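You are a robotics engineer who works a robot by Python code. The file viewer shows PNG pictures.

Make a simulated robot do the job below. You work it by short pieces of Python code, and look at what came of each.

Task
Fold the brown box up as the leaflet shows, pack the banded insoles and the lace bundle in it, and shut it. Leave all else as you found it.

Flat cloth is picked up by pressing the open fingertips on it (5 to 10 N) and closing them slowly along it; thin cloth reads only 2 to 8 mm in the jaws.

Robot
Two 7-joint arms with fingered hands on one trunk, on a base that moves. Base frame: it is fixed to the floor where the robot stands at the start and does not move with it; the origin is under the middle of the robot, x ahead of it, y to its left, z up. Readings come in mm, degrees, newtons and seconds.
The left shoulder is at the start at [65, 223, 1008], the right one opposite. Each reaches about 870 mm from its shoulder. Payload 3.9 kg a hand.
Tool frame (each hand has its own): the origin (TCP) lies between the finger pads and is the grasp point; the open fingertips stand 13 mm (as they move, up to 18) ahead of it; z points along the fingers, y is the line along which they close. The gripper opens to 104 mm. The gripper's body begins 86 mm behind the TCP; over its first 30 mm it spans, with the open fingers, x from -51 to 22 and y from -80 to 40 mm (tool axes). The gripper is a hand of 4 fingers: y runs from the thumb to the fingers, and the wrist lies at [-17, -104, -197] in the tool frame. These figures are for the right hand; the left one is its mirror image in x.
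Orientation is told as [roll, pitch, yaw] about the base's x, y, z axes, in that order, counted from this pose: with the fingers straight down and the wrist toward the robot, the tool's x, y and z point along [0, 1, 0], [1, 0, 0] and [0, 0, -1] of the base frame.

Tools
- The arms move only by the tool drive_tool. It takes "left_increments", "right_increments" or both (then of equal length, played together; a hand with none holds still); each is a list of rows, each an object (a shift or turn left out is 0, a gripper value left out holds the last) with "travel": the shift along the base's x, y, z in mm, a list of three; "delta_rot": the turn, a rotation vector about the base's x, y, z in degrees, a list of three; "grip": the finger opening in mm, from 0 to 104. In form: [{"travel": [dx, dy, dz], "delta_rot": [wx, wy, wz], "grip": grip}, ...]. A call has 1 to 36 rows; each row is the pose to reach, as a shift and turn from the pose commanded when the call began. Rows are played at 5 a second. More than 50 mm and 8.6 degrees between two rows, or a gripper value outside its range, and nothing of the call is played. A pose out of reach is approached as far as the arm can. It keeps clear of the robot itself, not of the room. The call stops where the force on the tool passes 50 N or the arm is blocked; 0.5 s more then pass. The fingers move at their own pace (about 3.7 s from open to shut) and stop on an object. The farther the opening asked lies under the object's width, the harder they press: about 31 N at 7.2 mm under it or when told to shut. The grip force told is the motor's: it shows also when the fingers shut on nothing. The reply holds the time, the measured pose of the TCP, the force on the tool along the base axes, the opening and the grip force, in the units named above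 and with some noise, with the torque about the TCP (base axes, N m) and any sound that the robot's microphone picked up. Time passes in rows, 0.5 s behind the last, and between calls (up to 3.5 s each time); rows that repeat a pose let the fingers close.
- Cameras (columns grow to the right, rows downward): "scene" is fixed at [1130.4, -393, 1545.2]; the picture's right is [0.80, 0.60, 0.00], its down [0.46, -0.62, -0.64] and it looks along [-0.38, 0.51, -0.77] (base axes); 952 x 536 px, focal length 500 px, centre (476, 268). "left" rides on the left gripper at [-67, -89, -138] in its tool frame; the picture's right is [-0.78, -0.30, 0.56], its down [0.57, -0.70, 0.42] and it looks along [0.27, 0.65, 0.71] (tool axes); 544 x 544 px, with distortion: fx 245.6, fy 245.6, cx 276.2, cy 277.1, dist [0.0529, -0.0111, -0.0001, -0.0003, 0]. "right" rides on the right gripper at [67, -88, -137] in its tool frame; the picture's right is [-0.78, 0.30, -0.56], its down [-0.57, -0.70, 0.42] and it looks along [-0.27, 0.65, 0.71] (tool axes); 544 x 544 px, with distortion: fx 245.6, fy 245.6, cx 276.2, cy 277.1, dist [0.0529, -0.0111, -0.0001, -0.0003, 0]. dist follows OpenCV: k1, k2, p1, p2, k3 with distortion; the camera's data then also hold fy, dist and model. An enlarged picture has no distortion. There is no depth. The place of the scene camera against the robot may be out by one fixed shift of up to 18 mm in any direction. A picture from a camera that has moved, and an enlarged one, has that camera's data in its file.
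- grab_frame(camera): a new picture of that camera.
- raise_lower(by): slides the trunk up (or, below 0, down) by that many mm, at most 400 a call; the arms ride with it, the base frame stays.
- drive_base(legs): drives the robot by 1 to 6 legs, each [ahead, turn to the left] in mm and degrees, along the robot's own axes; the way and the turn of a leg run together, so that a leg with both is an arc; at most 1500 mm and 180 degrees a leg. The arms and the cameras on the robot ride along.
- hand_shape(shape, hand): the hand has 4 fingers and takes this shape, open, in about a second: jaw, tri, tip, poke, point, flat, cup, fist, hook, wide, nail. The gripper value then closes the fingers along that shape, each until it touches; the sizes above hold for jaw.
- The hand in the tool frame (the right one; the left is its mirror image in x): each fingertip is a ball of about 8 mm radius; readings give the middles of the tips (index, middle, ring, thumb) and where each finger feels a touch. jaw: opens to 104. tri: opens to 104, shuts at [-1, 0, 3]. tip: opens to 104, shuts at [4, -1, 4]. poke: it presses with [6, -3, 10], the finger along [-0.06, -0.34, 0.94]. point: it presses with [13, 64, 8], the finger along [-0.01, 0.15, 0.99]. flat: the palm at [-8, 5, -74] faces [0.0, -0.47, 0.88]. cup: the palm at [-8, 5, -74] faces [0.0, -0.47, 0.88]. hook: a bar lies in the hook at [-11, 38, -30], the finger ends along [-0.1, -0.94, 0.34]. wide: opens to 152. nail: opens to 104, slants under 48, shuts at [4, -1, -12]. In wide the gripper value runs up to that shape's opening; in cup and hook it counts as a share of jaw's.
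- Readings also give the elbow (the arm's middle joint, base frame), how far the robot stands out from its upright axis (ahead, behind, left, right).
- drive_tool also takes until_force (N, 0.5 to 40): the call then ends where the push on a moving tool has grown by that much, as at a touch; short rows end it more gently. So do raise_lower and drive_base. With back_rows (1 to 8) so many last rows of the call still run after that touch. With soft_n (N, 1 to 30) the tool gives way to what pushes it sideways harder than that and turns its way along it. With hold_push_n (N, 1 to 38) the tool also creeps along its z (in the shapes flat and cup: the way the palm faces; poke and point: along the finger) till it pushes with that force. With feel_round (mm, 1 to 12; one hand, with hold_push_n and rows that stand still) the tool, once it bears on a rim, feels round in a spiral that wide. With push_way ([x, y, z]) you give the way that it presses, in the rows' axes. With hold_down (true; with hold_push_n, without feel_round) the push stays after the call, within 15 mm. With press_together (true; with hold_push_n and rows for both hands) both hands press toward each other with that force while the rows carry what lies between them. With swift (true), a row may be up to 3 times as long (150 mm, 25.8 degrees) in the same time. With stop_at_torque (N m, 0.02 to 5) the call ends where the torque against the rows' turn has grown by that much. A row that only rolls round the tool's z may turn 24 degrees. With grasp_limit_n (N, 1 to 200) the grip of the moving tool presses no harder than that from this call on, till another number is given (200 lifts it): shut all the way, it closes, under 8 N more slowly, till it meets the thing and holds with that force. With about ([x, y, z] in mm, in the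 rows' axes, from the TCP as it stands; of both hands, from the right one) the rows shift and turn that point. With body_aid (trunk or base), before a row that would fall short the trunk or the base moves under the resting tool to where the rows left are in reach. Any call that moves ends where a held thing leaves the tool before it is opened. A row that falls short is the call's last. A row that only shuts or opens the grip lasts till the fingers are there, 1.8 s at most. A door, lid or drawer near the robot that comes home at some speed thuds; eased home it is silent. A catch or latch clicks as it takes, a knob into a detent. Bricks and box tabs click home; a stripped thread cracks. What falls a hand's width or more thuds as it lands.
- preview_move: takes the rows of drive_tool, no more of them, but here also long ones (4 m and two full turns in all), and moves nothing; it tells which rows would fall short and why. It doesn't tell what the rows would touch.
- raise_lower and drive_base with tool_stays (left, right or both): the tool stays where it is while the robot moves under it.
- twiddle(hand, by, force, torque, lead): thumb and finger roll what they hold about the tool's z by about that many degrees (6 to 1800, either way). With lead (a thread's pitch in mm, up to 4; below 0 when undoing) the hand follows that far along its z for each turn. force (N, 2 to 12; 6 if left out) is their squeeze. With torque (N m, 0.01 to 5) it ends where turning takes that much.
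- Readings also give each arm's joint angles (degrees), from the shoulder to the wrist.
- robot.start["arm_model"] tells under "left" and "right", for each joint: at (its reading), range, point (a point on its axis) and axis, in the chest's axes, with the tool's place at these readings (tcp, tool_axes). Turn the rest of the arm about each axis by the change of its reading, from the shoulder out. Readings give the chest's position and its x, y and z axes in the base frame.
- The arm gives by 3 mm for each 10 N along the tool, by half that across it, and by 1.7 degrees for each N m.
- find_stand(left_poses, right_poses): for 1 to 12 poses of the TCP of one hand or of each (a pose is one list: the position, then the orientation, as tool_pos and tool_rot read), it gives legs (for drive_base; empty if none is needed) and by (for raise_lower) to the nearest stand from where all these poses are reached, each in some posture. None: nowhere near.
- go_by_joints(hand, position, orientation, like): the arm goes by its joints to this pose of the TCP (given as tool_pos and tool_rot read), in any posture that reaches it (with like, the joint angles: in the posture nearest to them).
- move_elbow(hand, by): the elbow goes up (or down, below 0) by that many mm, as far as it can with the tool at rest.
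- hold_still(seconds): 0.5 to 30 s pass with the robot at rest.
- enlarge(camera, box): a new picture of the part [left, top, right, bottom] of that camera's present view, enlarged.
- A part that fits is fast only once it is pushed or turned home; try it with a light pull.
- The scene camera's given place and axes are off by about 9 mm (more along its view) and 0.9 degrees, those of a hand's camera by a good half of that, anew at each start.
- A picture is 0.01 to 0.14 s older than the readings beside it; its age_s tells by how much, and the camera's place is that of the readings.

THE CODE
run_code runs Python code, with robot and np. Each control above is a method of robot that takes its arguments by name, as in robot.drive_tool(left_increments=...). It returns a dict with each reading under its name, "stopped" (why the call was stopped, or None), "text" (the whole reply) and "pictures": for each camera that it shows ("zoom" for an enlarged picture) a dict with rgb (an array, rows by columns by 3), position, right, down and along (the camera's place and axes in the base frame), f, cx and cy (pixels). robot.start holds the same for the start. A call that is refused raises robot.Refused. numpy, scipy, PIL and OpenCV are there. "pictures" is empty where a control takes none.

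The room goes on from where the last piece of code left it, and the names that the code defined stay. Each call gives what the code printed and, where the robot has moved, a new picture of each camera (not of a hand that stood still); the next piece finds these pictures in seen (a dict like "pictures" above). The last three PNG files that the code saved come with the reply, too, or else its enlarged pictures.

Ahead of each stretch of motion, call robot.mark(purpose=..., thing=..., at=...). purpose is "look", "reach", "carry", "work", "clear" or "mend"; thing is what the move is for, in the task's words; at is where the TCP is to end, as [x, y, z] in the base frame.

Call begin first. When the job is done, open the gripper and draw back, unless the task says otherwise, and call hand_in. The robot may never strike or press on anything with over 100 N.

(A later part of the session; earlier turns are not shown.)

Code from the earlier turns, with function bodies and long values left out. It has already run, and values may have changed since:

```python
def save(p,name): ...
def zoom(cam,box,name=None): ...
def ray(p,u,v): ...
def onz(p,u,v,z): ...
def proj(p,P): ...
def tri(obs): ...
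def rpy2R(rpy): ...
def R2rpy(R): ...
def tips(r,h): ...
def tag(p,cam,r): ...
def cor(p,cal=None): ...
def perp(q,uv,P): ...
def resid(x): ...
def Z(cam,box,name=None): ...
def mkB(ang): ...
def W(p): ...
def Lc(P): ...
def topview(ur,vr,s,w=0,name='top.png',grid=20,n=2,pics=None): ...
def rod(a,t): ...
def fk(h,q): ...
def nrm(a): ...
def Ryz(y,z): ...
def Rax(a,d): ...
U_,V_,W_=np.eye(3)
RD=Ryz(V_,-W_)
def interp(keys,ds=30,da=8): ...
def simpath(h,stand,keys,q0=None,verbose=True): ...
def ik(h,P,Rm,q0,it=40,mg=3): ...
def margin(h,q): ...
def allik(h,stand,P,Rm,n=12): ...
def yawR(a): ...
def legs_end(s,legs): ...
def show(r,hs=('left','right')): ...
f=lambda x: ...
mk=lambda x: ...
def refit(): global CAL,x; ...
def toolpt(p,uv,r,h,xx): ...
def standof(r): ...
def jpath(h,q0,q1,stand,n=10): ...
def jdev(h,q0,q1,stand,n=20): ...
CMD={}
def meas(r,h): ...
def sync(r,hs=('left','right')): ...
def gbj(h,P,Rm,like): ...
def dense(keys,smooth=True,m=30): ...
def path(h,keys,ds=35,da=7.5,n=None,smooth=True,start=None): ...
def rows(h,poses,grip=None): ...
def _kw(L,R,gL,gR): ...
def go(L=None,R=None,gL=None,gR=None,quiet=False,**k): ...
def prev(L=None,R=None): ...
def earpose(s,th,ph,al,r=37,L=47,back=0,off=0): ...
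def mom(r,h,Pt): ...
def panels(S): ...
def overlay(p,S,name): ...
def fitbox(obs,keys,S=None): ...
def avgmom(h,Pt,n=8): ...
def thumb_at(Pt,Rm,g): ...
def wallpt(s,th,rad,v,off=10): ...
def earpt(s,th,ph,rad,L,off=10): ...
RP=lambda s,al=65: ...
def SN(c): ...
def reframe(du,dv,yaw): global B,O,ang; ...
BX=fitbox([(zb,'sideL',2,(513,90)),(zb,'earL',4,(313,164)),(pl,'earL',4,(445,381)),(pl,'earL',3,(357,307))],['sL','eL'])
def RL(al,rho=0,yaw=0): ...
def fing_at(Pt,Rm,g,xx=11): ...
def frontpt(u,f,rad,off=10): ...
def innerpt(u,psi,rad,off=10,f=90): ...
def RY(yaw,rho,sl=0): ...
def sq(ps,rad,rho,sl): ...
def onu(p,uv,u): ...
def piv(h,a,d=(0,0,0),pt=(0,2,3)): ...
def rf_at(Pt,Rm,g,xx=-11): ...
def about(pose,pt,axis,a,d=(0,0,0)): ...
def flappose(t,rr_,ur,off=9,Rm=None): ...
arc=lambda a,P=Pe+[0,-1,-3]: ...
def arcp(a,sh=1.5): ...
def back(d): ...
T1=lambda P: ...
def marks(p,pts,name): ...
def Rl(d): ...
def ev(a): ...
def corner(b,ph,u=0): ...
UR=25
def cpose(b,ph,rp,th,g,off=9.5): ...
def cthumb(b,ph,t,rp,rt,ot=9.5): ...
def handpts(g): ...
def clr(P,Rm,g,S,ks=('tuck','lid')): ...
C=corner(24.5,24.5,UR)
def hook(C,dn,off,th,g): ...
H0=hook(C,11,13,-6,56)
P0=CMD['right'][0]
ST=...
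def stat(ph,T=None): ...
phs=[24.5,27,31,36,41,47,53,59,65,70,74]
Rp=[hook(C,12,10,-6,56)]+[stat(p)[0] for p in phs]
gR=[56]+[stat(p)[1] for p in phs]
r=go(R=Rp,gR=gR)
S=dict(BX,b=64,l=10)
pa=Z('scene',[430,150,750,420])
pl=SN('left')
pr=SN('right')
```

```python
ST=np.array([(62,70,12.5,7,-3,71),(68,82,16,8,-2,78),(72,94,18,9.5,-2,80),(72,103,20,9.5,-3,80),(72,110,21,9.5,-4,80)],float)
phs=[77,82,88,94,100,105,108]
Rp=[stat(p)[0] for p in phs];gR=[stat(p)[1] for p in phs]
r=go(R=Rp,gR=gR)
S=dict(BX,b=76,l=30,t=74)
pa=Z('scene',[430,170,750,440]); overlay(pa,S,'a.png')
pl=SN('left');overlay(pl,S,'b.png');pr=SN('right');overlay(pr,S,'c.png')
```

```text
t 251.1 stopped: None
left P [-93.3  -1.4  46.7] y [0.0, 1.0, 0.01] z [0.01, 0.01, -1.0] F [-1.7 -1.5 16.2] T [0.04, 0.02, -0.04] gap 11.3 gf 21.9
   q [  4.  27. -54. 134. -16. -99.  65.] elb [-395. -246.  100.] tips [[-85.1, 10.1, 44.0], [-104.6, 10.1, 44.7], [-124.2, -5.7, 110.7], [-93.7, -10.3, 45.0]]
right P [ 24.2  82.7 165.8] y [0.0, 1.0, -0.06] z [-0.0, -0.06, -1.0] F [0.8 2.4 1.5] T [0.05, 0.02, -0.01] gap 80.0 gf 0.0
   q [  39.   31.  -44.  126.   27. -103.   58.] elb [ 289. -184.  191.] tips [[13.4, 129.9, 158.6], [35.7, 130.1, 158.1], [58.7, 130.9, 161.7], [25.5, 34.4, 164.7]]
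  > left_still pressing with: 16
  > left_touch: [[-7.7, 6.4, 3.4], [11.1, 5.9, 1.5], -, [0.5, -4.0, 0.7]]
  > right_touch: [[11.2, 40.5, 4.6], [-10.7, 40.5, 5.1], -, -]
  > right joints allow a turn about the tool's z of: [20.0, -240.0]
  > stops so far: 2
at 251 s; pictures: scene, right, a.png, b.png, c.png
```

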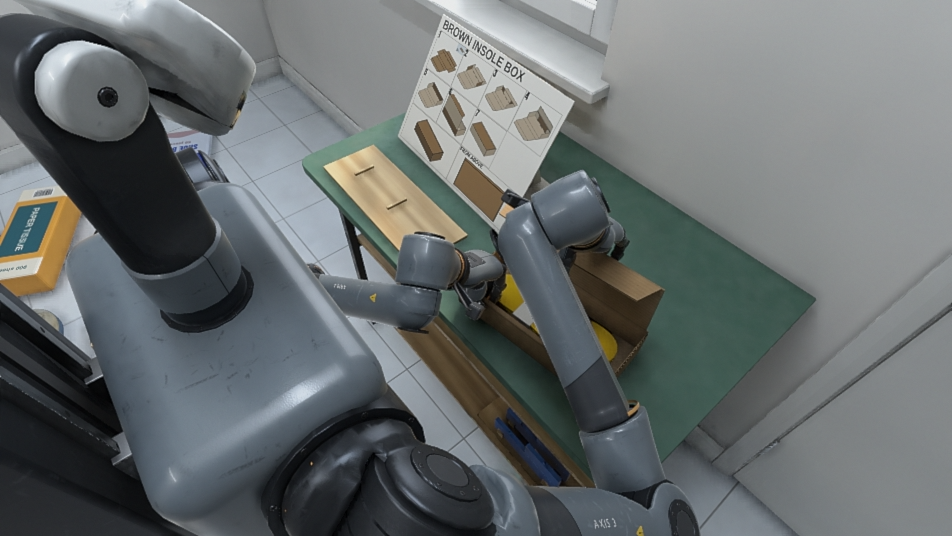

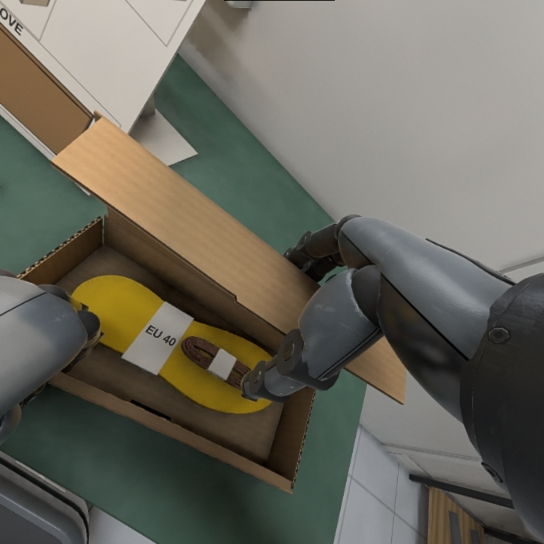

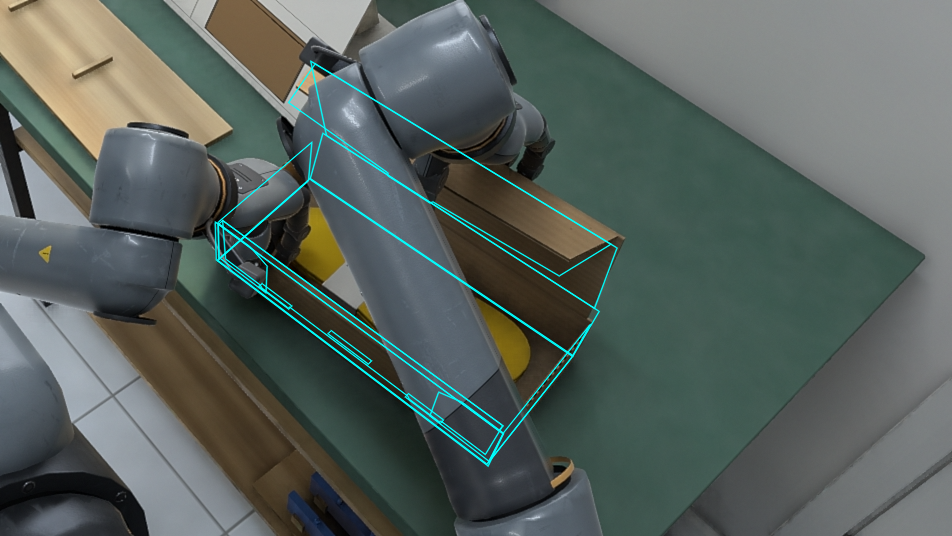

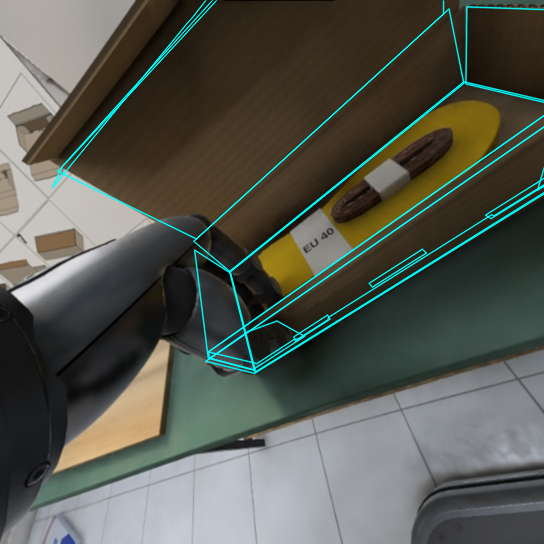

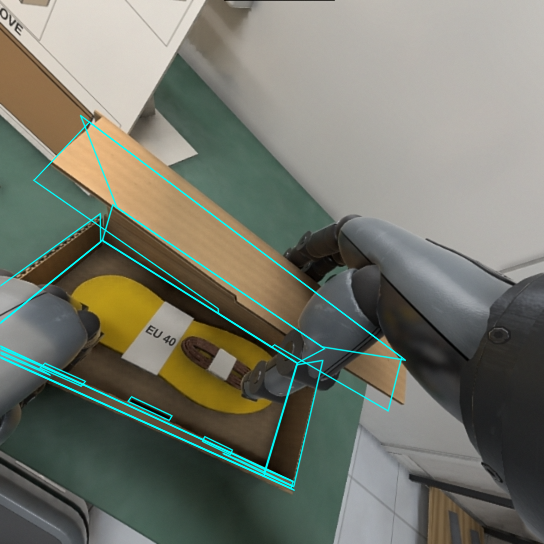

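```python
S=fitbox([(pa,'lid',2,(624,239)),(pa,'tuck',2,(569,259)),(pa,'back',2,(595,315)),(pa,'front',1,(488,464)),(pa,'front',2,(503,432)),
 (pl,'tuck',7,(23,161)),(pl,'lid',3,(55,158)),(pl,'back',2,(455,7)),(pl,'sideR',2,(467,7)),
 (pr,'tuck',7,(53,161)),(pr,'lid',3,(95,113)),(pr,'tuck',2,(403,403)),(pr,'sideL',2,(102,216)),(pr,'front',2,(292,493)),(pr,'tuck',5,(236,301))],['du','dv','yaw','b','l','t'],dict(BX,b=80,l=20,t=72))
overlay(pa,S,'a.png');overlay(pl,S,'b.png');overlay(pr,S,'c.png');print(np.round(panels(S)['tuck']))
print('T check',mom(r,'right',np.array([24,135.5,0])))
```

```text
{'du': 1.6, 'dv': 0.2, 'yaw': -0.2, 'b': 80.5, 'l': 20.5, 't': 69.0} res [ 0.6  2.2  1.5  2.1  3.4  0.4  1.1  3.1  1.3  3.1  5.2 -0.1  0.6  2.7  0.7 -2.5  2.4 -3.1 -5.2 -4.6 -2.  -4.6  1.9 -0.8  0.5 -1.8  2.8 -2.4 -0.5 -3.6]
[[-140.  122.  182.]
 [ 144.  121.  182.]
 [ 130.   71.  191.]
 [  23.   66.  192.]
 [  22.   63.  192.]
 [ -18.   64.  192.]
 [ -20.   66.  192.]
 [-127.   72.  191.]]
T check [-0.427, 0.153, 0.032]
at 251 s; pictures: a.png, b.png, c.png
```

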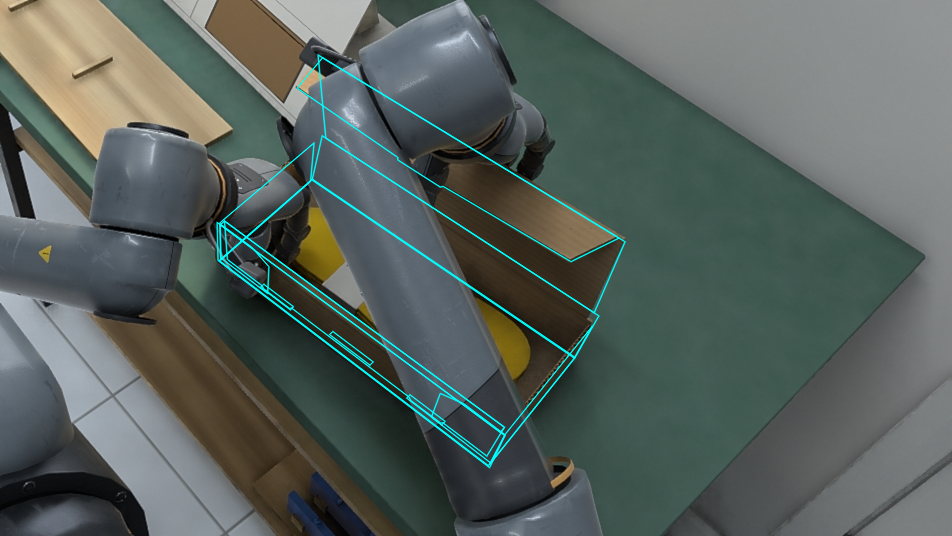

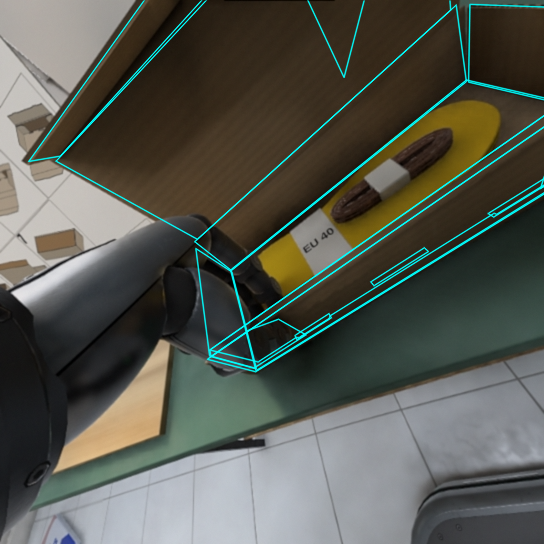

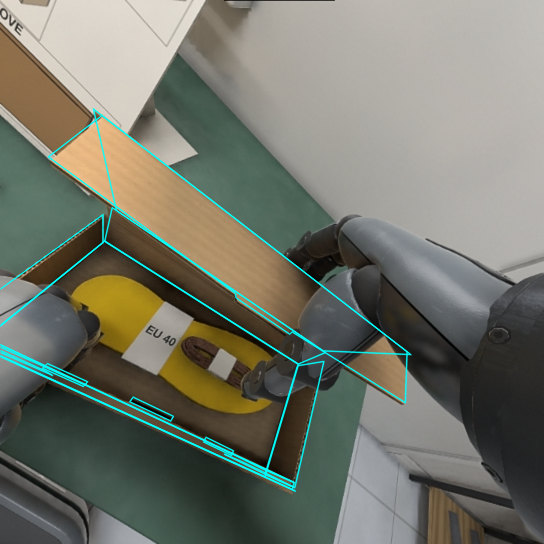

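```python
reframe(1,0,0);BX.update(b=80.5,l=20.5,t=69)
print(CMD['right'][0])
ST=np.array([(80,103,25,9,-3.7,80),(80,115,26.5,9,-3,80),(79,130,28,9,-2,80),(77,140,29,9,0,62)],float)
for p in(103,107,112,115,130,140): print(p,np.round(stat(p)[0][0]),clr(*stat(p)[0],stat(p)[1],dict(BX,b=80,l=p-80)))
Pm,_=meas(r,'left');sv=CMD['left'];CMD['left']=(Pm+[0,0,-5],RD)
for ks in([(np.array([-97,-2,78.]),RD),(np.array([-165,4,84.]),Rax(W_,10)@RD),(np.array([-270,55,80.]),Rax(W_,15)@RD)],):
    Lp=path('left',ks,ds=28,da=5);print([np.round(p[0]).tolist() for p in Lp]);print(robot.preview_move(**_kw(Lp,None,None,None))['text'])
    simpath('left',standof(r),ks,q0=r['left_joint angles'])
CMD['left']=sv
```

```text
[ 24.   82.4 166.2]
103 [ 25.  84. 166.] {'i': -1, 'm': -1, 'r': 1, 't': 11, 'p': 45}
107 [ 25.  77. 164.] {'i': 0, 'm': 0, 'r': 1, 't': 10, 'p': 46}
112 [ 25.  69. 161.] {'i': -1, 'm': -1, 'r': 1, 't': 9, 'p': 48}
115 [ 25.  64. 158.] {'i': 0, 'm': 0, 'r': 1, 't': 8, 'p': 48}
130 [ 25.  42. 144.] {'i': 0, 'm': 0, 'r': 3, 't': 8, 'p': 52}
140 [ 25.  40. 130.] {'i': 1, 'm': 1, 'r': 4, 't': 4, 'p': 57}
[[-95.0, -2.0, 54.0], [-97.0, -2.0, 78.0], [-119.0, -1.0, 82.0], [-144.0, 2.0, 84.0], [-169.0, 5.0, 84.0], [-194.0, 11.0, 84.0], [-217.0, 21.0, 84.0], [-239.0, 33.0, 83.0], [-260.0, 47.0, 81.0], [-270.0, 55.0, 80.0]]
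every row is in reach
left fingertips at the last pose, as now bent (base frame): [[701.0, 101.0, 837.0], [682.0, 98.0, 838.0], [666.0, 80.0, 904.0], [696.0, 80.0, 839.0]]
l [-97.  -2.  78.] q [  -5.    9.  -46.  134.  -27. -101.   45.] err 0 0 max 0 elb [-319. -304.   80.] wr [-114. -106.  275.]
l [-165.    4.   84.] q [-17.  -5. -37. 137. -39. -95.  31.] err 0 0 max 0 elb [-259. -371.   89.] wr [-163. -102.  281.]
l [-270.   55.   80.] q [-11.  -2. -13. 137. -23. -94.  24.] err 0 0 max 0 elb [-280. -334.   81.] wr [-259.  -50.  277.]
at 251 s; pictures: scene
```

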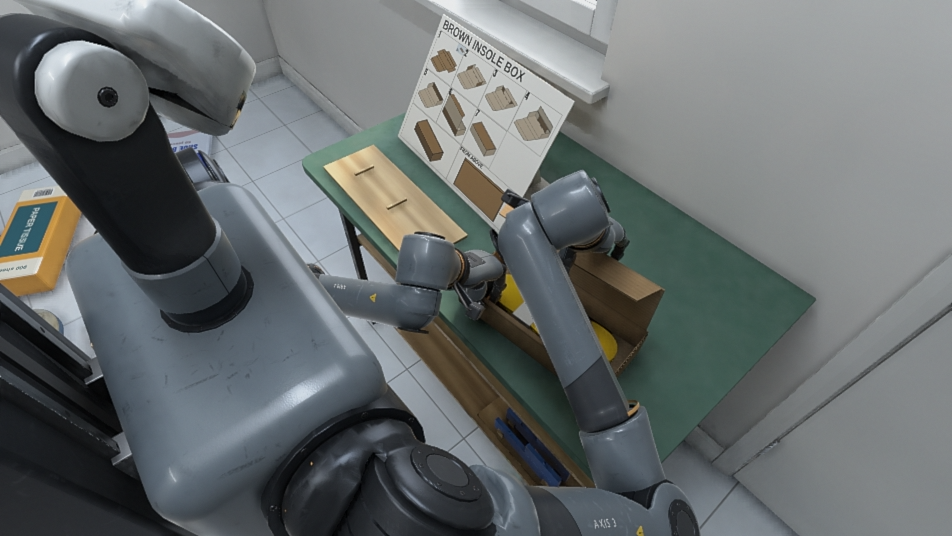

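```python
seqA=[(80,105,25,9,-6,80),(80,109,25.5,9,-10,80),(80,113,26,9,-14,80),(80,116,26,9,-17,76),(80,118,26,9,-18,70),(79,118,26,9,-18,64),(79,118,26,9,-17,58),(78,118,26,9,-16,52),(77,118.5,26,9,-14,47),(76,119,26,9,-11,46)]
Rp=[cpose(b,ph,rp,th,g,off) for b,ph,rp,off,th,g in seqA];gR=[s[5] for s in seqA]
for s,(P,Rm) in zip(seqA,Rp): print(s,np.round(P),clr(P,Rm,s[5],dict(BX,b=s[0],l=s[1]-s[0])),clr(P,Rm,s[5],dict(BX,b=s[0],l=s[1]-s[0],t=85))['t'])
print(robot.preview_move(**_kw(None,Rp,None,None))['text'])
_=simpath('right',standof(r),Rp[3::3],q0=r['right_joint angles'])
```

```text
(80, 105, 25, 9, -6, 80) [ 25.  81. 167.] {'i': -1, 'm': -1, 'r': 1, 't': 10, 'p': 47} 13
(80, 109, 25.5, 9, -10, 80) [ 25.  75. 168.] {'i': -1, 'm': -1, 'r': 1, 't': 9, 'p': 49} 15
(80, 113, 26, 9, -14, 80) [ 25.  69. 169.] {'i': -1, 'm': -1, 'r': 2, 't': 8, 'p': 52} 20
(80, 116, 26, 9, -17, 76) [ 25.  67. 169.] {'i': -1, 'm': -1, 'r': 2, 't': 8, 'p': 54} 24
(80, 118, 26, 9, -18, 70) [ 25.  67. 167.] {'i': -1, 'm': -1, 'r': 2, 't': 8, 'p': 56} 23
(79, 118, 26, 9, -18, 64) [ 25.  70. 166.] {'i': -1, 'm': -1, 'r': 2, 't': 5, 'p': 56} 19
(79, 118, 26, 9, -17, 58) [ 25.  73. 165.] {'i': -1, 'm': -1, 'r': 2, 't': 1, 'p': 56} 14
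(78, 118, 26, 9, -16, 52) [ 25.  77. 163.] {'i': -1, 'm': -1, 'r': 2, 't': -3, 'p': 56} 9
(77, 118.5, 26, 9, -14, 47) [ 25.  79. 161.] {'i': 0, 'm': 0, 'r': 2, 't': -6, 'p': 56} 5
(76, 119, 26, 9, -11, 46) [ 25.  79. 159.] {'i': 0, 'm': 0, 'r': 2, 't': -9, 'p': 55} 2
every row is in reach
right fingertips at the last pose, as now bent (base frame): [[982.0, 133.0, 909.0], [1004.0, 131.0, 909.0], [1027.0, 130.0, 911.0], [985.0, 39.0, 928.0]]
r [ 25.  67. 169.] q [ 61.  48. -56. 124.  60. -95.  71.] err 0 0 max 0 elb [ 337. -151.  309.] wr [ 42.  24. 387.]
r [ 25.  73. 165.] q [ 66.  51. -62. 123.  63. -90.  73.] err 0 0 max 0 elb [ 341. -148.  335.] wr [ 42.  31. 383.]
r [ 25.  79. 159.] q [ 67.  53. -66. 126.  57. -85.  76.] err 0 0 max 0 elb [ 349. -154.  343.] wr [ 42.  14. 371.]
at 251 s; pictures: scene
```

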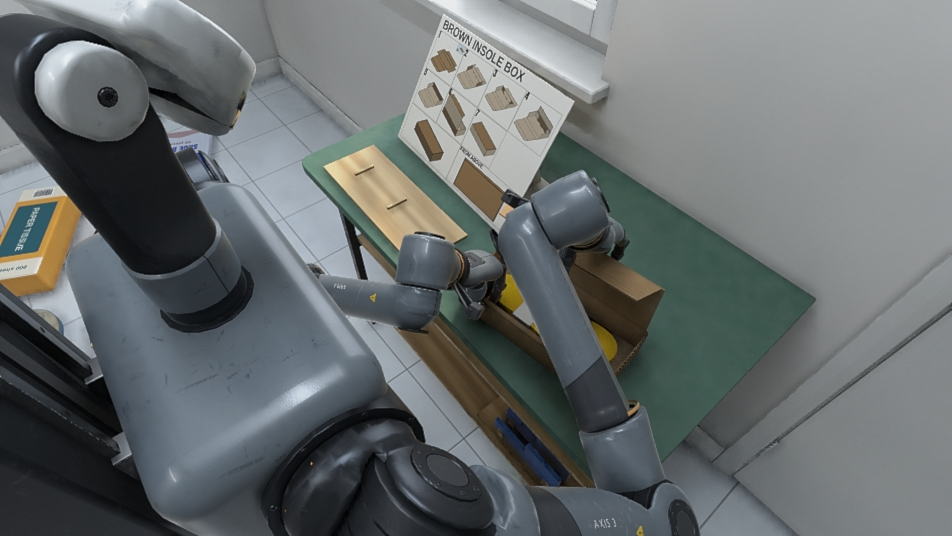

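```python
robot.mark(purpose='work',thing='lid and tuck flap of the brown box',at=W(Rp[-1][0]).tolist())
r=go(R=Rp[:6],gR=gR[:6])
S=dict(BX,b=81,l=34,t=69)
pa=Z('scene',[430,170,750,440]); overlay(pa,S,'a.png')
pl=SN('left');overlay(pl,S,'b.png');pr=SN('right');overlay(pr,S,'c.png')
```

```text
t 252.8 stopped: None
left P [-94.3  -1.4  46.7] y [0.0, 1.0, 0.01] z [0.01, 0.01, -1.0] F [-1.4 -0.6 15.9] T [0.02, 0.01, -0.06] gap 11.4 gf 21.8
   q [  4.  27. -54. 134. -16. -99.  65.] elb [-396. -246.  100.] tips [[-86.1, 10.1, 44.0], [-105.6, 10.1, 44.7], [-125.2, -5.7, 110.7], [-94.7, -10.3, 45.0]]
right P [ 22.6  71.4 166. ] y [0.0, 0.95, -0.3] z [-0.0, -0.3, -0.95] F [-1.3  2.1  4.3] T [0.29, 0.04, 0.02] gap 75.8 gf 8.1
   q [  49.   34.  -44.  121.   49. -107.   63.] elb [ 299. -156.  234.] tips [[11.6, 113.4, 147.9], [33.8, 113.9, 148.7], [56.0, 112.2, 153.2], [22.9, 31.6, 174.4]]
  > left_still pressing with: 16
  > left_touch: [[-7.2, 5.7, 2.6], [11.1, 6.1, 2.3], -, [-0.1, -3.4, 1.1]]
  > right_touch: [[10.7, 40.2, 8.0], [-11.3, 40.1, 8.2], [-33.5, 37.3, 3.8], [1.0, -34.7, -1.3]]
  > right joints allow a turn about the tool's z of: [140.0, -180.0]
  > stops so far: 2
at 253 s; pictures: scene, right, a.png, b.png, c.png
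```

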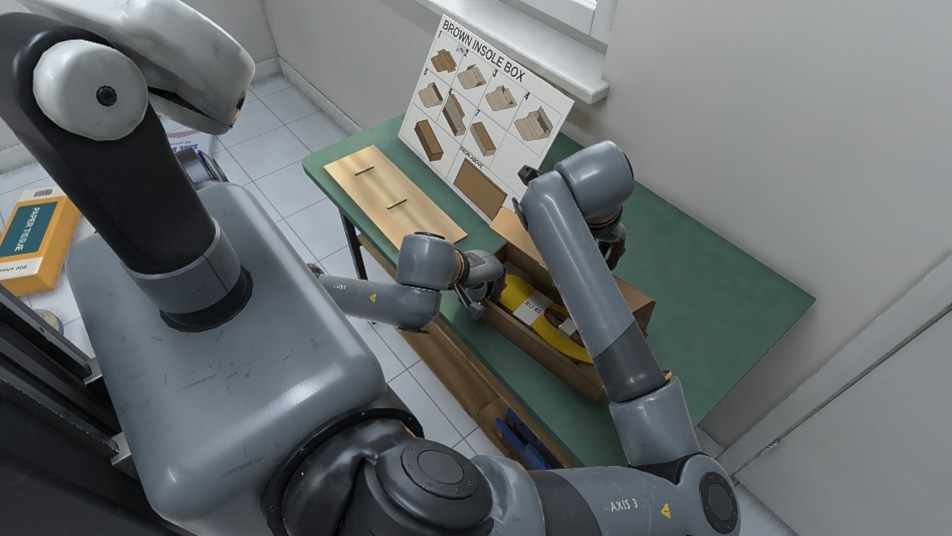

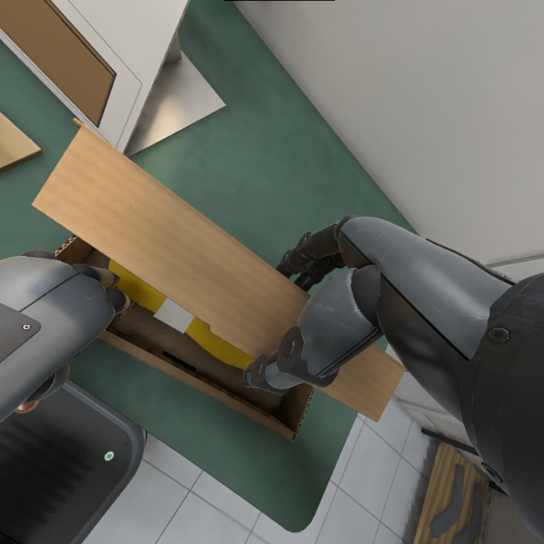

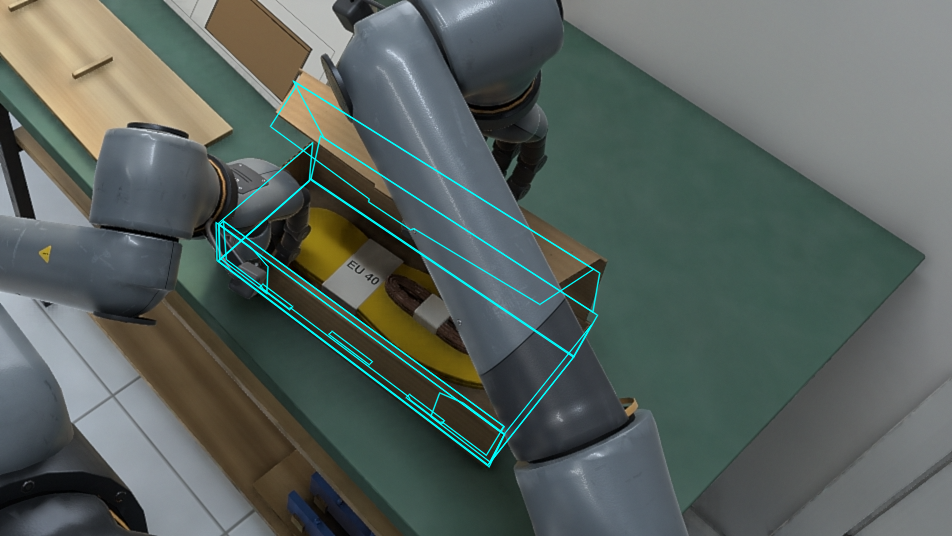

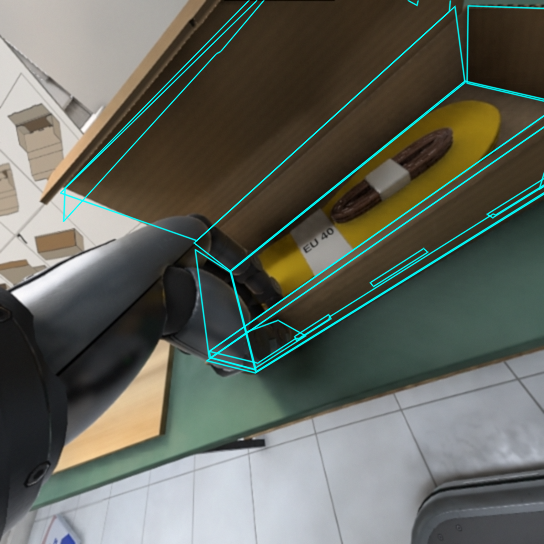

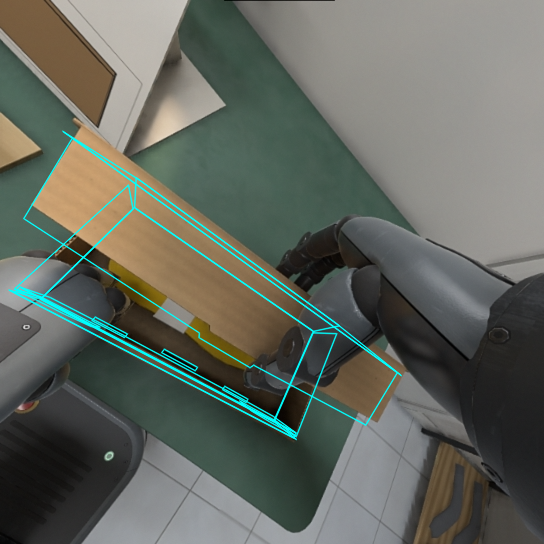

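```python
S=fitbox([(pa,'lid',2,(607,263)),(pa,'lid',3,(302,69)),(pa,'back',2,(593,318)),(pa,'front',1,(488,464)),(pa,'front',2,(503,432)),(pa,'tuck',5,(374,187)),
 (pl,'tuck',7,(41,202)),(pl,'back',2,(461,6)),(pl,'sideR',2,(467,7)),
 (pr,'tuck',7,(32,206)),(pr,'lid',3,(74,121)),(pr,'tuck',2,(378,421)),(pr,'front',2,(293,440)),(pr,'tuck',5,(209,331))],['b','l','t'],dict(BX,b=85,l=25,t=69))
overlay(pa,S,'a.png');overlay(pr,S,'c.png');print(np.round(panels(S)['tuck']))
pz=Z('right',[190,280,350,440],'b.png')
print(r['right_fingertips'],r['right_touch']);Pm,Rm_=meas(r,'right');print([np.round(Pm+Rm_@np.array(t),1) for t in r['right_touch']])
```

```text
{'b': 85.7, 'l': 23.6, 't': 70.2} res [-0.9 -0.5 -3.6  2.7  1.4 -0.1  0.7  2.3  0.9  2.3  1.   1.2  2.8 -0.1 -1.8 -1.   0.6 -1.6 -5.4 -5.2 -4.7 -4.  -0.7 -1.6  2.8 -1.2 -1.3 -3.6]
[[-142.   98.  178.]
 [ 142.   98.  178.]
 [ 128.   47.  178.]
 [  22.   42.  179.]
 [  20.   39.  179.]
 [ -20.   39.  179.]
 [ -22.   42.  179.]
 [-128.   47.  178.]]
[[11.1, 45.4, 4.6], [-11.1, 45.7, 3.6], [-33.3, 42.8, -0.2], [-0.4, -40.5, 4.0]] [[10.7, 40.2, 8.0], [-11.3, 40.1, 8.2], [-33.5, 37.3, 3.8], [1.0, -34.7, -1.3]]
[array([ 11.9, 107.4, 146.2]), array([ 33.9, 107.1, 146. ]), array([ 56.1, 105.7, 151. ]), array([ 21.5,  38.8, 177.7])]
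at 253 s; pictures: a.png, c.png, b.png
```

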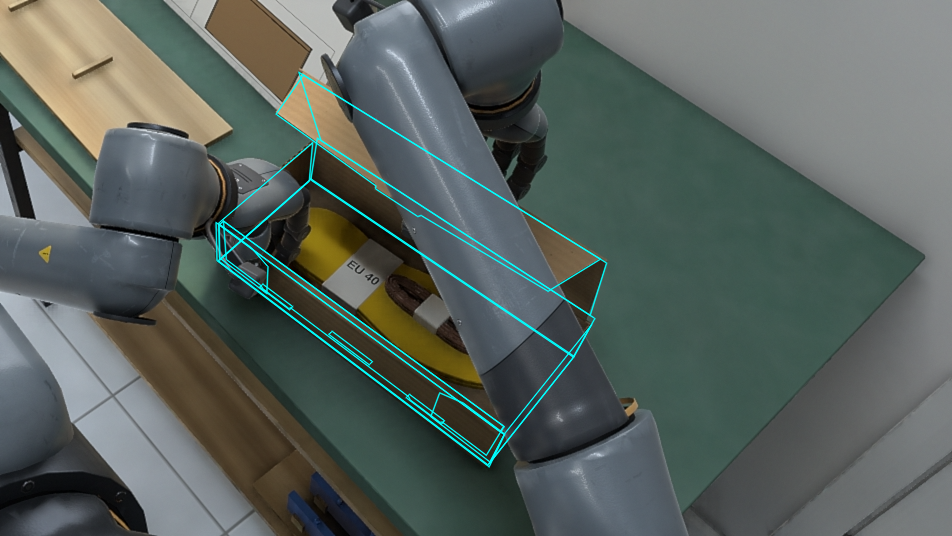

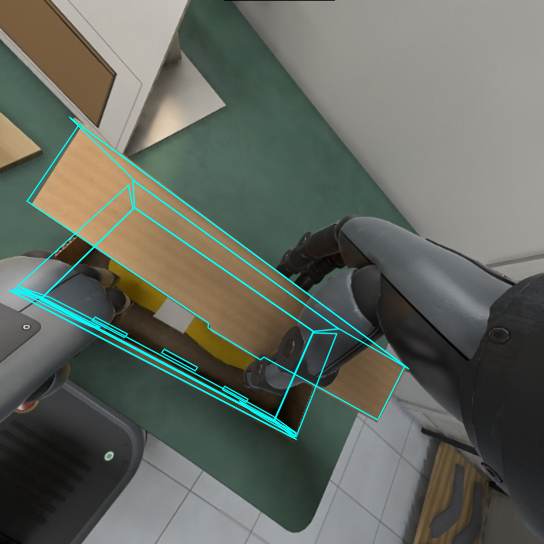

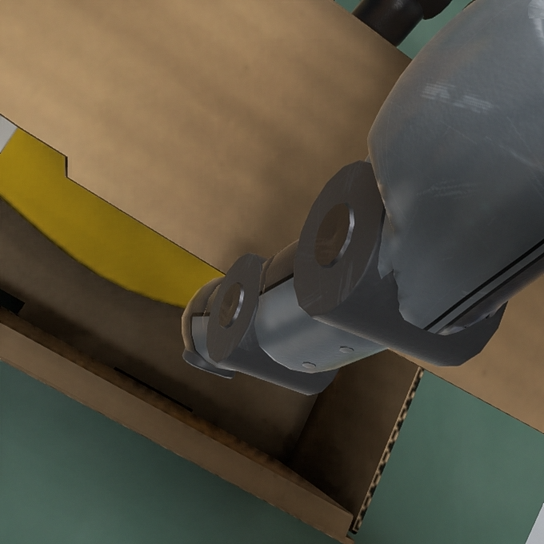

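```python
def fpose(v,w,th,g,u=None):
    Rm=Rax(U_,th)@RD;return np.array([UR if u is None else u,v,w])-Rm@np.array([0,g/2+7.7,3.7]),Rm
Pc,Rc_=CMD['right'];print(Pc)
sq=[(113,150,-18,72),(113,151,-18.5,78),(110,152.5,-19,82),(104,153,-19.5,82),(98,153,-20,82),(94,152.5,-20,82)]
Rp=[fpose(*s) for s in sq];Rp[0]=(Pc+[0,-1,1],Rc_);gR=[s[3] for s in sq]
print([np.round(p[0]).tolist() for p in Rp]);txt=robot.preview_move(**_kw(None,Rp,None,None))['text'];print(txt)
if 'every row is in reach' in txt:
    robot.mark(purpose='mend',thing='tuck flap of the brown box',at=W(Rp[-1][0]).tolist())
    r=go(R=Rp,gR=gR)
    S=dict(BX,b=89,l=28,t=69)
    pa=Z('scene',[430,170,750,440]); overlay(pa,S,'a.png')
    pl=SN('left');overlay(pl,S,'b.png');pr=SN('right');overlay(pr,S,'c.png')
```

```text
[ 25.   70.4 166.3]
[[25.0, 69.0, 167.0], [25.0, 70.0, 169.0], [25.0, 65.0, 172.0], [25.0, 59.0, 173.0], [25.0, 54.0, 173.0], [25.0, 50.0, 173.0]]
every row is in reach
right fingertips at the last pose, as now bent (base frame): [[979.0, 98.0, 916.0], [1001.0, 97.0, 916.0], [1022.0, 94.0, 921.0], [982.0, 17.0, 946.0]]
t 254.5 stopped: None
left P [-93.6  -3.3  45.9] y [0.0, 1.0, 0.01] z [0.01, 0.01, -1.0] F [-1.8 -5.5 15.9] T [0.03, 0.01, -0.05] gap 11.7 gf 22.3
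   q [  4.  27. -54. 134. -16. -99.  65.] elb [-396. -246.  100.] tips [[-85.5, 6.3, 43.2], [-104.9, 8.3, 43.9], [-124.5, -7.5, 110.0], [-93.8, -13.3, 45.2]]
right P [ 24.5  49.9 173. ] y [0.0, 0.94, -0.34] z [0.0, -0.34, -0.94] F [-0.6  2.7  0.1] T [0.1, 0.04, 0.03] gap 81.7 gf 0.1
   q [  55.   43.  -49.  125.   59. -103.   70.] elb [ 325. -153.  274.] tips [[13.5, 96.2, 152.3], [35.6, 96.4, 152.5], [58.6, 94.1, 156.6], [23.7, 7.1, 184.6]]
  > left_still pressing with: 16
  > left_touch: [[-7.8, 6.0, 3.3], [10.3, 6.7, 2.2], -, [-0.2, -3.3, 0.9]]
  > right_touch: [[11.2, 46.1, 7.8], [-10.4, 46.0, 9.1], -, -]
  > right joints allow a turn about the tool's z of: [140.0, -210.0]
  > stops so far: 2
at 254 s; pictures: scene, right, a.png, b.png, c.png
```

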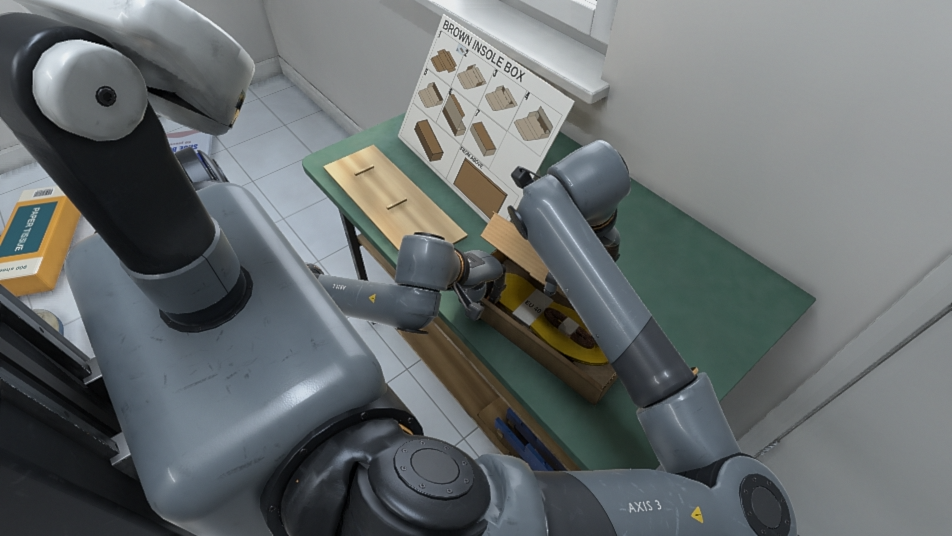

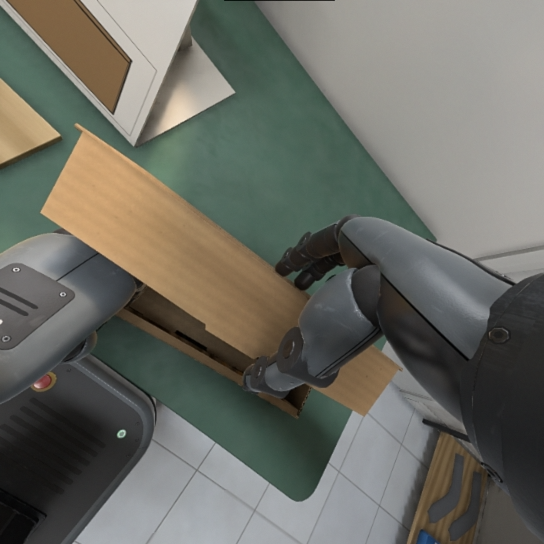

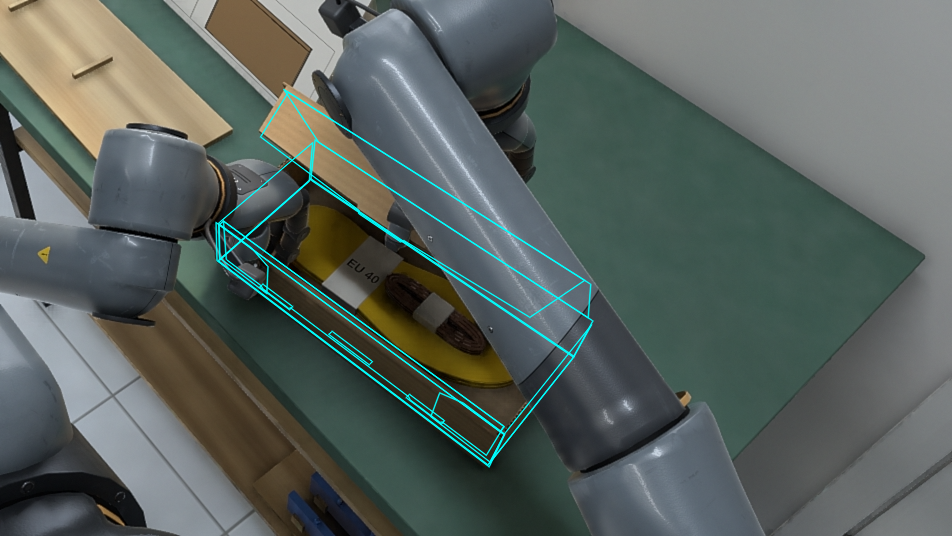

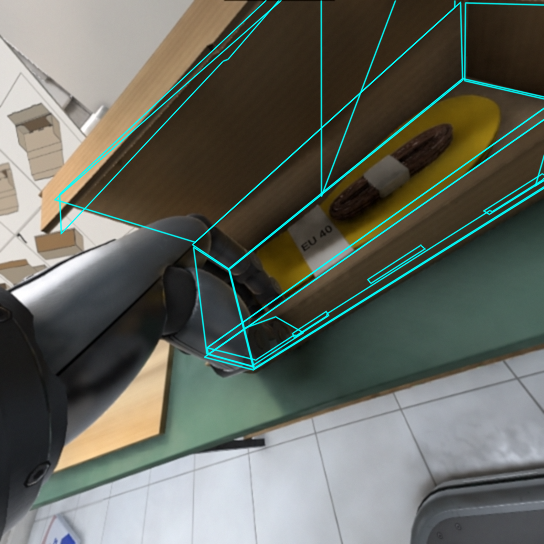

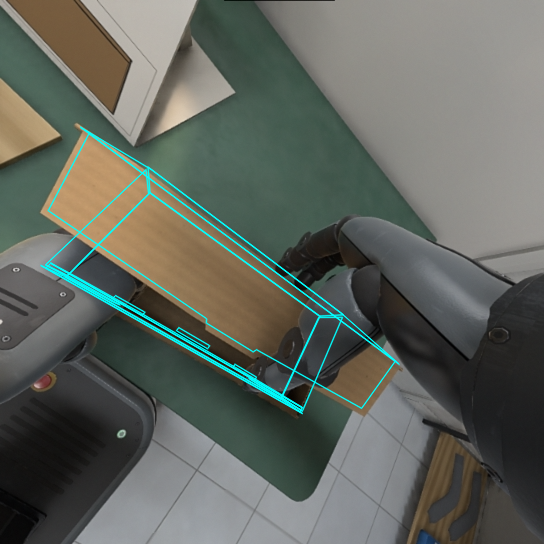

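```python
for n_,o in[('tabL',[(cor(pa),356,205),(cor(pr),205,330),(cor(pl),209,46)]),('flapL',[(cor(pa),259,131),(cor(pr),41,212),(cor(pl),42,229)]),('lidL',[(cor(pa),285,83),(cor(pr),76,123),(cor(pl),40,194)])]:
    P,e=tri(o);print(n_,np.round(Lc(P),1),np.round(e,1))
S=fitbox([(pa,'lid',3,(285,83)),(pa,'tuck',7,(259,131)),(pa,'front',1,(487,464)),(pa,'front',2,(501,435)),
 (pl,'tuck',7,(42,229)),(pl,'lid',3,(40,194)),(pl,'base',2,(464,73)),(pl,'tuck',5,(209,46)),
 (pr,'tuck',7,(41,212)),(pr,'lid',3,(76,123)),(pr,'tuck',2,(364,416)),(pr,'lid',2,(402,369)),(pr,'front',2,(298,418)),(pr,'tuck',5,(205,330))],['tilt','b','l','t'],dict(BX,b=89,l=28,t=69))
```

```text
tabL [-21.3  16.9 173.5] [2.4 2.8 2.4]
flapL [-127.8   25.4  173. ] [1.7 1.3 0.9]
lidL [-146.4   77.4  177.9] [2.  1.3 1.2]
{'tilt': 2.4, 'b': 89.7, 'l': 24.6, 't': 69.3} res [-3.5  2.6 -1.1  2.4  1.7  2.3  1.1  1.5  1.5  0.3  0.5  0.6 -1.8 -1.2  7.3 -5.5 -2.  -2.7 -2.9 -1.   1.3 -2.4  1.4 -1.5  3.  -3.  -0.2 -3.8]
at 254 s; pictures: none, as the robot has not moved
```

```python
sq=[(94.5,152.5,-22,78),(95,152.5,-23.5,72),(95,152.5,-24,66),(95,152,-24,60),(96,151,-23,55),(98,149,-21,50),(100.5,146.5,-18,46),(102,144.5,-15,43)]
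Rp=[fpose(*s) for s in sq];gR=[s[3] for s in sq]
txt=robot.preview_move(**_kw(None,Rp,None,None))['text'];print(txt)
if 'every row is in reach' in txt:
    robot.mark(purpose='work',thing='tuck flap of the brown box',at=W(Rp[-1][0]).tolist())
    r=go(R=Rp,gR=gR,grasp_limit_n=12)
    S=dict(BX,b=82,l=35,t=88)
    pa=Z('scene',[430,170,750,440]); overlay(pa,S,'a.png')
    pl=SN('left');overlay(pl,S,'b.png');pr=SN('right');overlay(pr,S,'c.png')
```

```text
every row is in reach
right fingertips at the last pose, as now bent (base frame): [[982.0, 130.0, 902.0], [1004.0, 129.0, 902.0], [1026.0, 124.0, 906.0], [984.0, 38.0, 926.0]]
t 256.6 stopped: None
left P [-94.3  -2.4  46.9] y [0.0, 1.0, 0.01] z [0.01, 0.01, -1.0] F [-0.7 -0.4 16. ] T [0.01, 0.0, -0.06] gap 11.7 gf 21.8
   q [  4.  27. -54. 134. -16. -98.  65.] elb [-399. -247.  105.] tips [[-85.8, 8.5, 43.8], [-105.6, 9.1, 44.9], [-125.2, -6.6, 111.0], [-94.7, -11.4, 45.8]]
right P [ 23.7  74.6 156.4] y [0.0, 0.97, -0.26] z [0.0, -0.26, -0.97] F [0.2 0.8 2.9] T [0.04, 0.03, 0.01] gap 54.4 gf 5.0
   q [ 56.  45. -55. 123.  54. -96.  70.] elb [ 331. -153.  284.] tips [[14.2, 109.2, 143.3], [35.1, 110.0, 142.8], [56.1, 107.5, 147.0], [23.3, 44.1, 162.0]]
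  > left_still pressing with: 16
  > left_touch: [[-8.0, 6.0, 3.2], [10.8, 6.1, 2.2], -, [0.2, -3.5, 0.5]]
  > right_touch: [[9.7, 32.1, 8.4], -, [-32.3, 29.3, 3.8], [0.3, -26.1, 8.1]]
  > right joints allow a turn about the tool's z of: [140.0, -220.0]
  > stops so far: 2
at 257 s; pictures: scene, right, a.png, b.png, c.png
```

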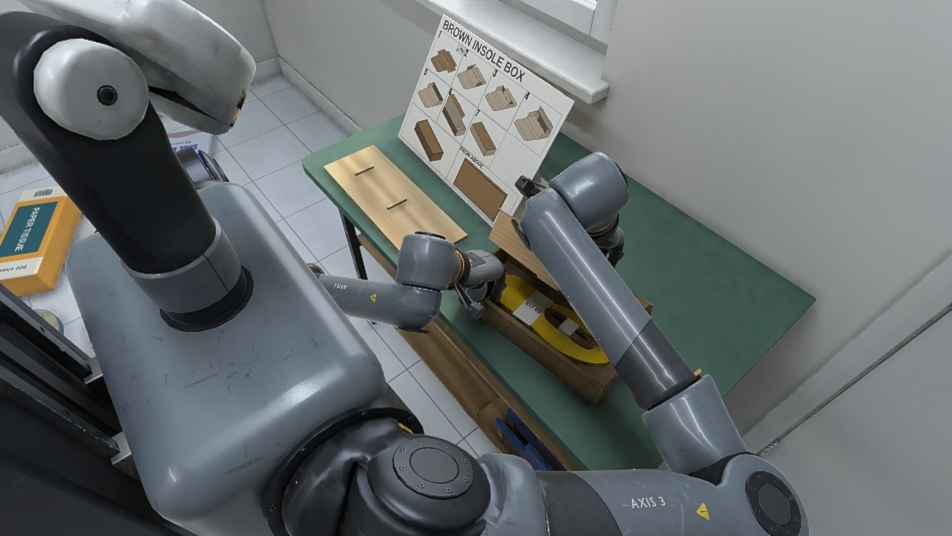

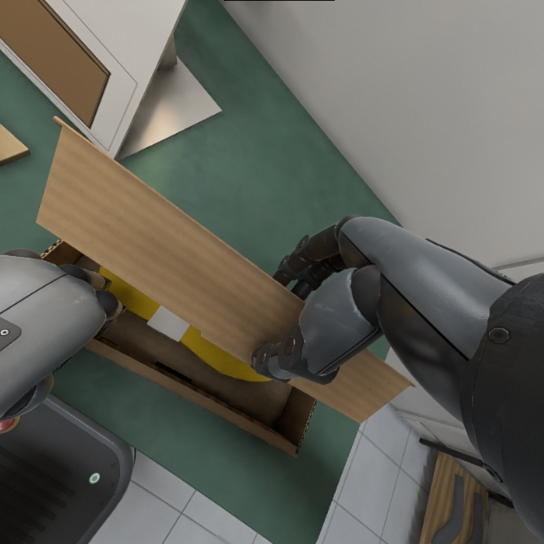

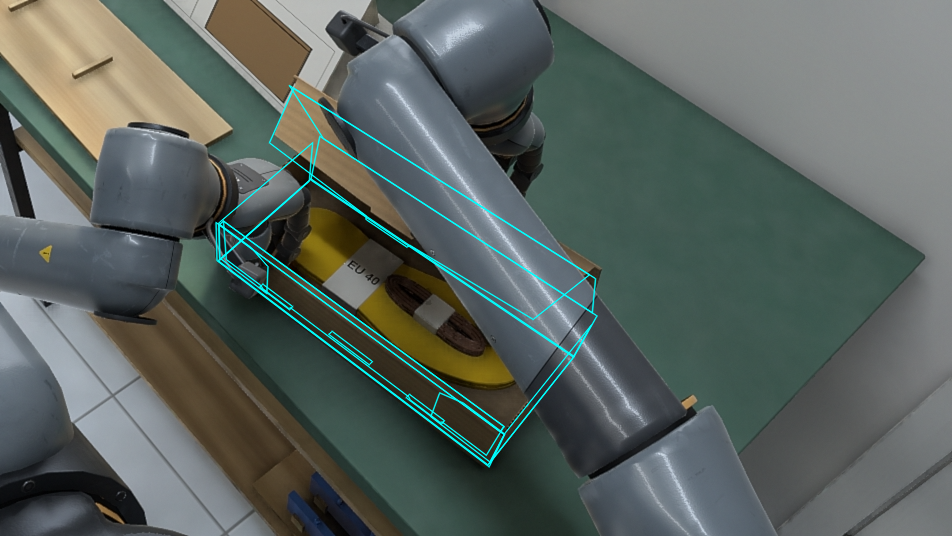

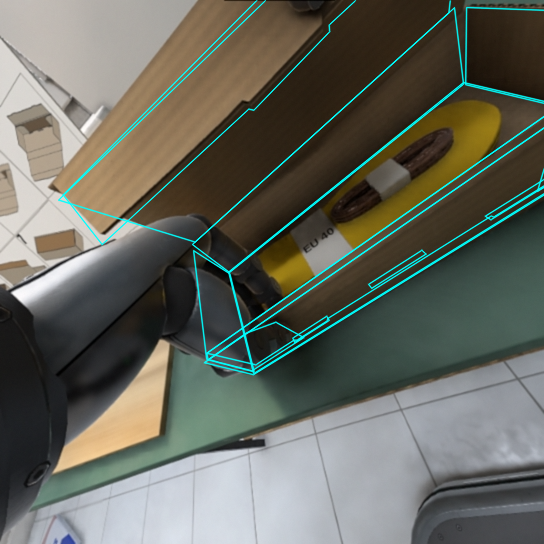

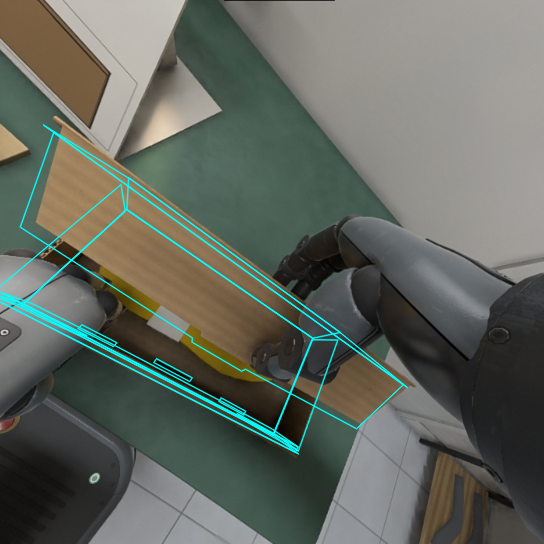

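```python
Pm,_=meas(r,'left');CMD['left']=(Pm+[0,0,-5],RD)
robot.mark(purpose='clear',thing='front wall of the brown box',at=W([-270,45,85]).tolist())
r=go(L=[(Pm+[0,0,-2],RD),(Pm+[0,0.5,0],RD),(Pm+[0,1,1],RD)],gL=[14,20,25])
S=dict(BX,b=85,l=28,t=92)
pa=Z('scene',[430,170,750,440]); overlay(pa,S,'a.png')
pl=SN('left');overlay(pl,S,'b.png');pr=SN('right');overlay(pr,S,'c.png')
```

```text
t 258.0 stopped: None
left P [-93.3  -0.8  45.3] y [0.0, 1.0, -0.0] z [0.0, -0.0, -1.0] F [0.2 0.3 0.2] T [0.01, -0.01, 0.01] gap 23.9 gf 0.1
   q [  4.  27. -54. 134. -16. -99.  65.] elb [-394. -243.  102.] tips [[-85.5, 18.4, 41.7], [-104.9, 18.3, 42.0], [-124.4, -8.1, 104.5], [-93.6, -20.5, 43.0]]
right P [ 22.4  76.7 154.3] y [0.0, 0.97, -0.26] z [0.0, -0.26, -0.97] F [0.1 0.5 2.2] T [0.04, 0.01, -0.02] gap 44.9 gf 4.9
   q [ 56.  45. -55. 123.  54. -96.  70.] elb [ 331. -153.  284.] tips [[12.4, 106.6, 142.3], [32.7, 107.3, 141.4], [54.5, 107.6, 145.3], [22.0, 49.3, 158.0]]
  > right_touch: [[10.3, 26.8, 7.1], [-11.3, 27.2, 8.2], -, [-0.7, -21.0, 7.4]]
  > left joints allow a turn about the tool's z of: [200.0, -40.0]
  > stops so far: 2
at 258 s; pictures: scene, right, left, a.png, b.png, c.png
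```

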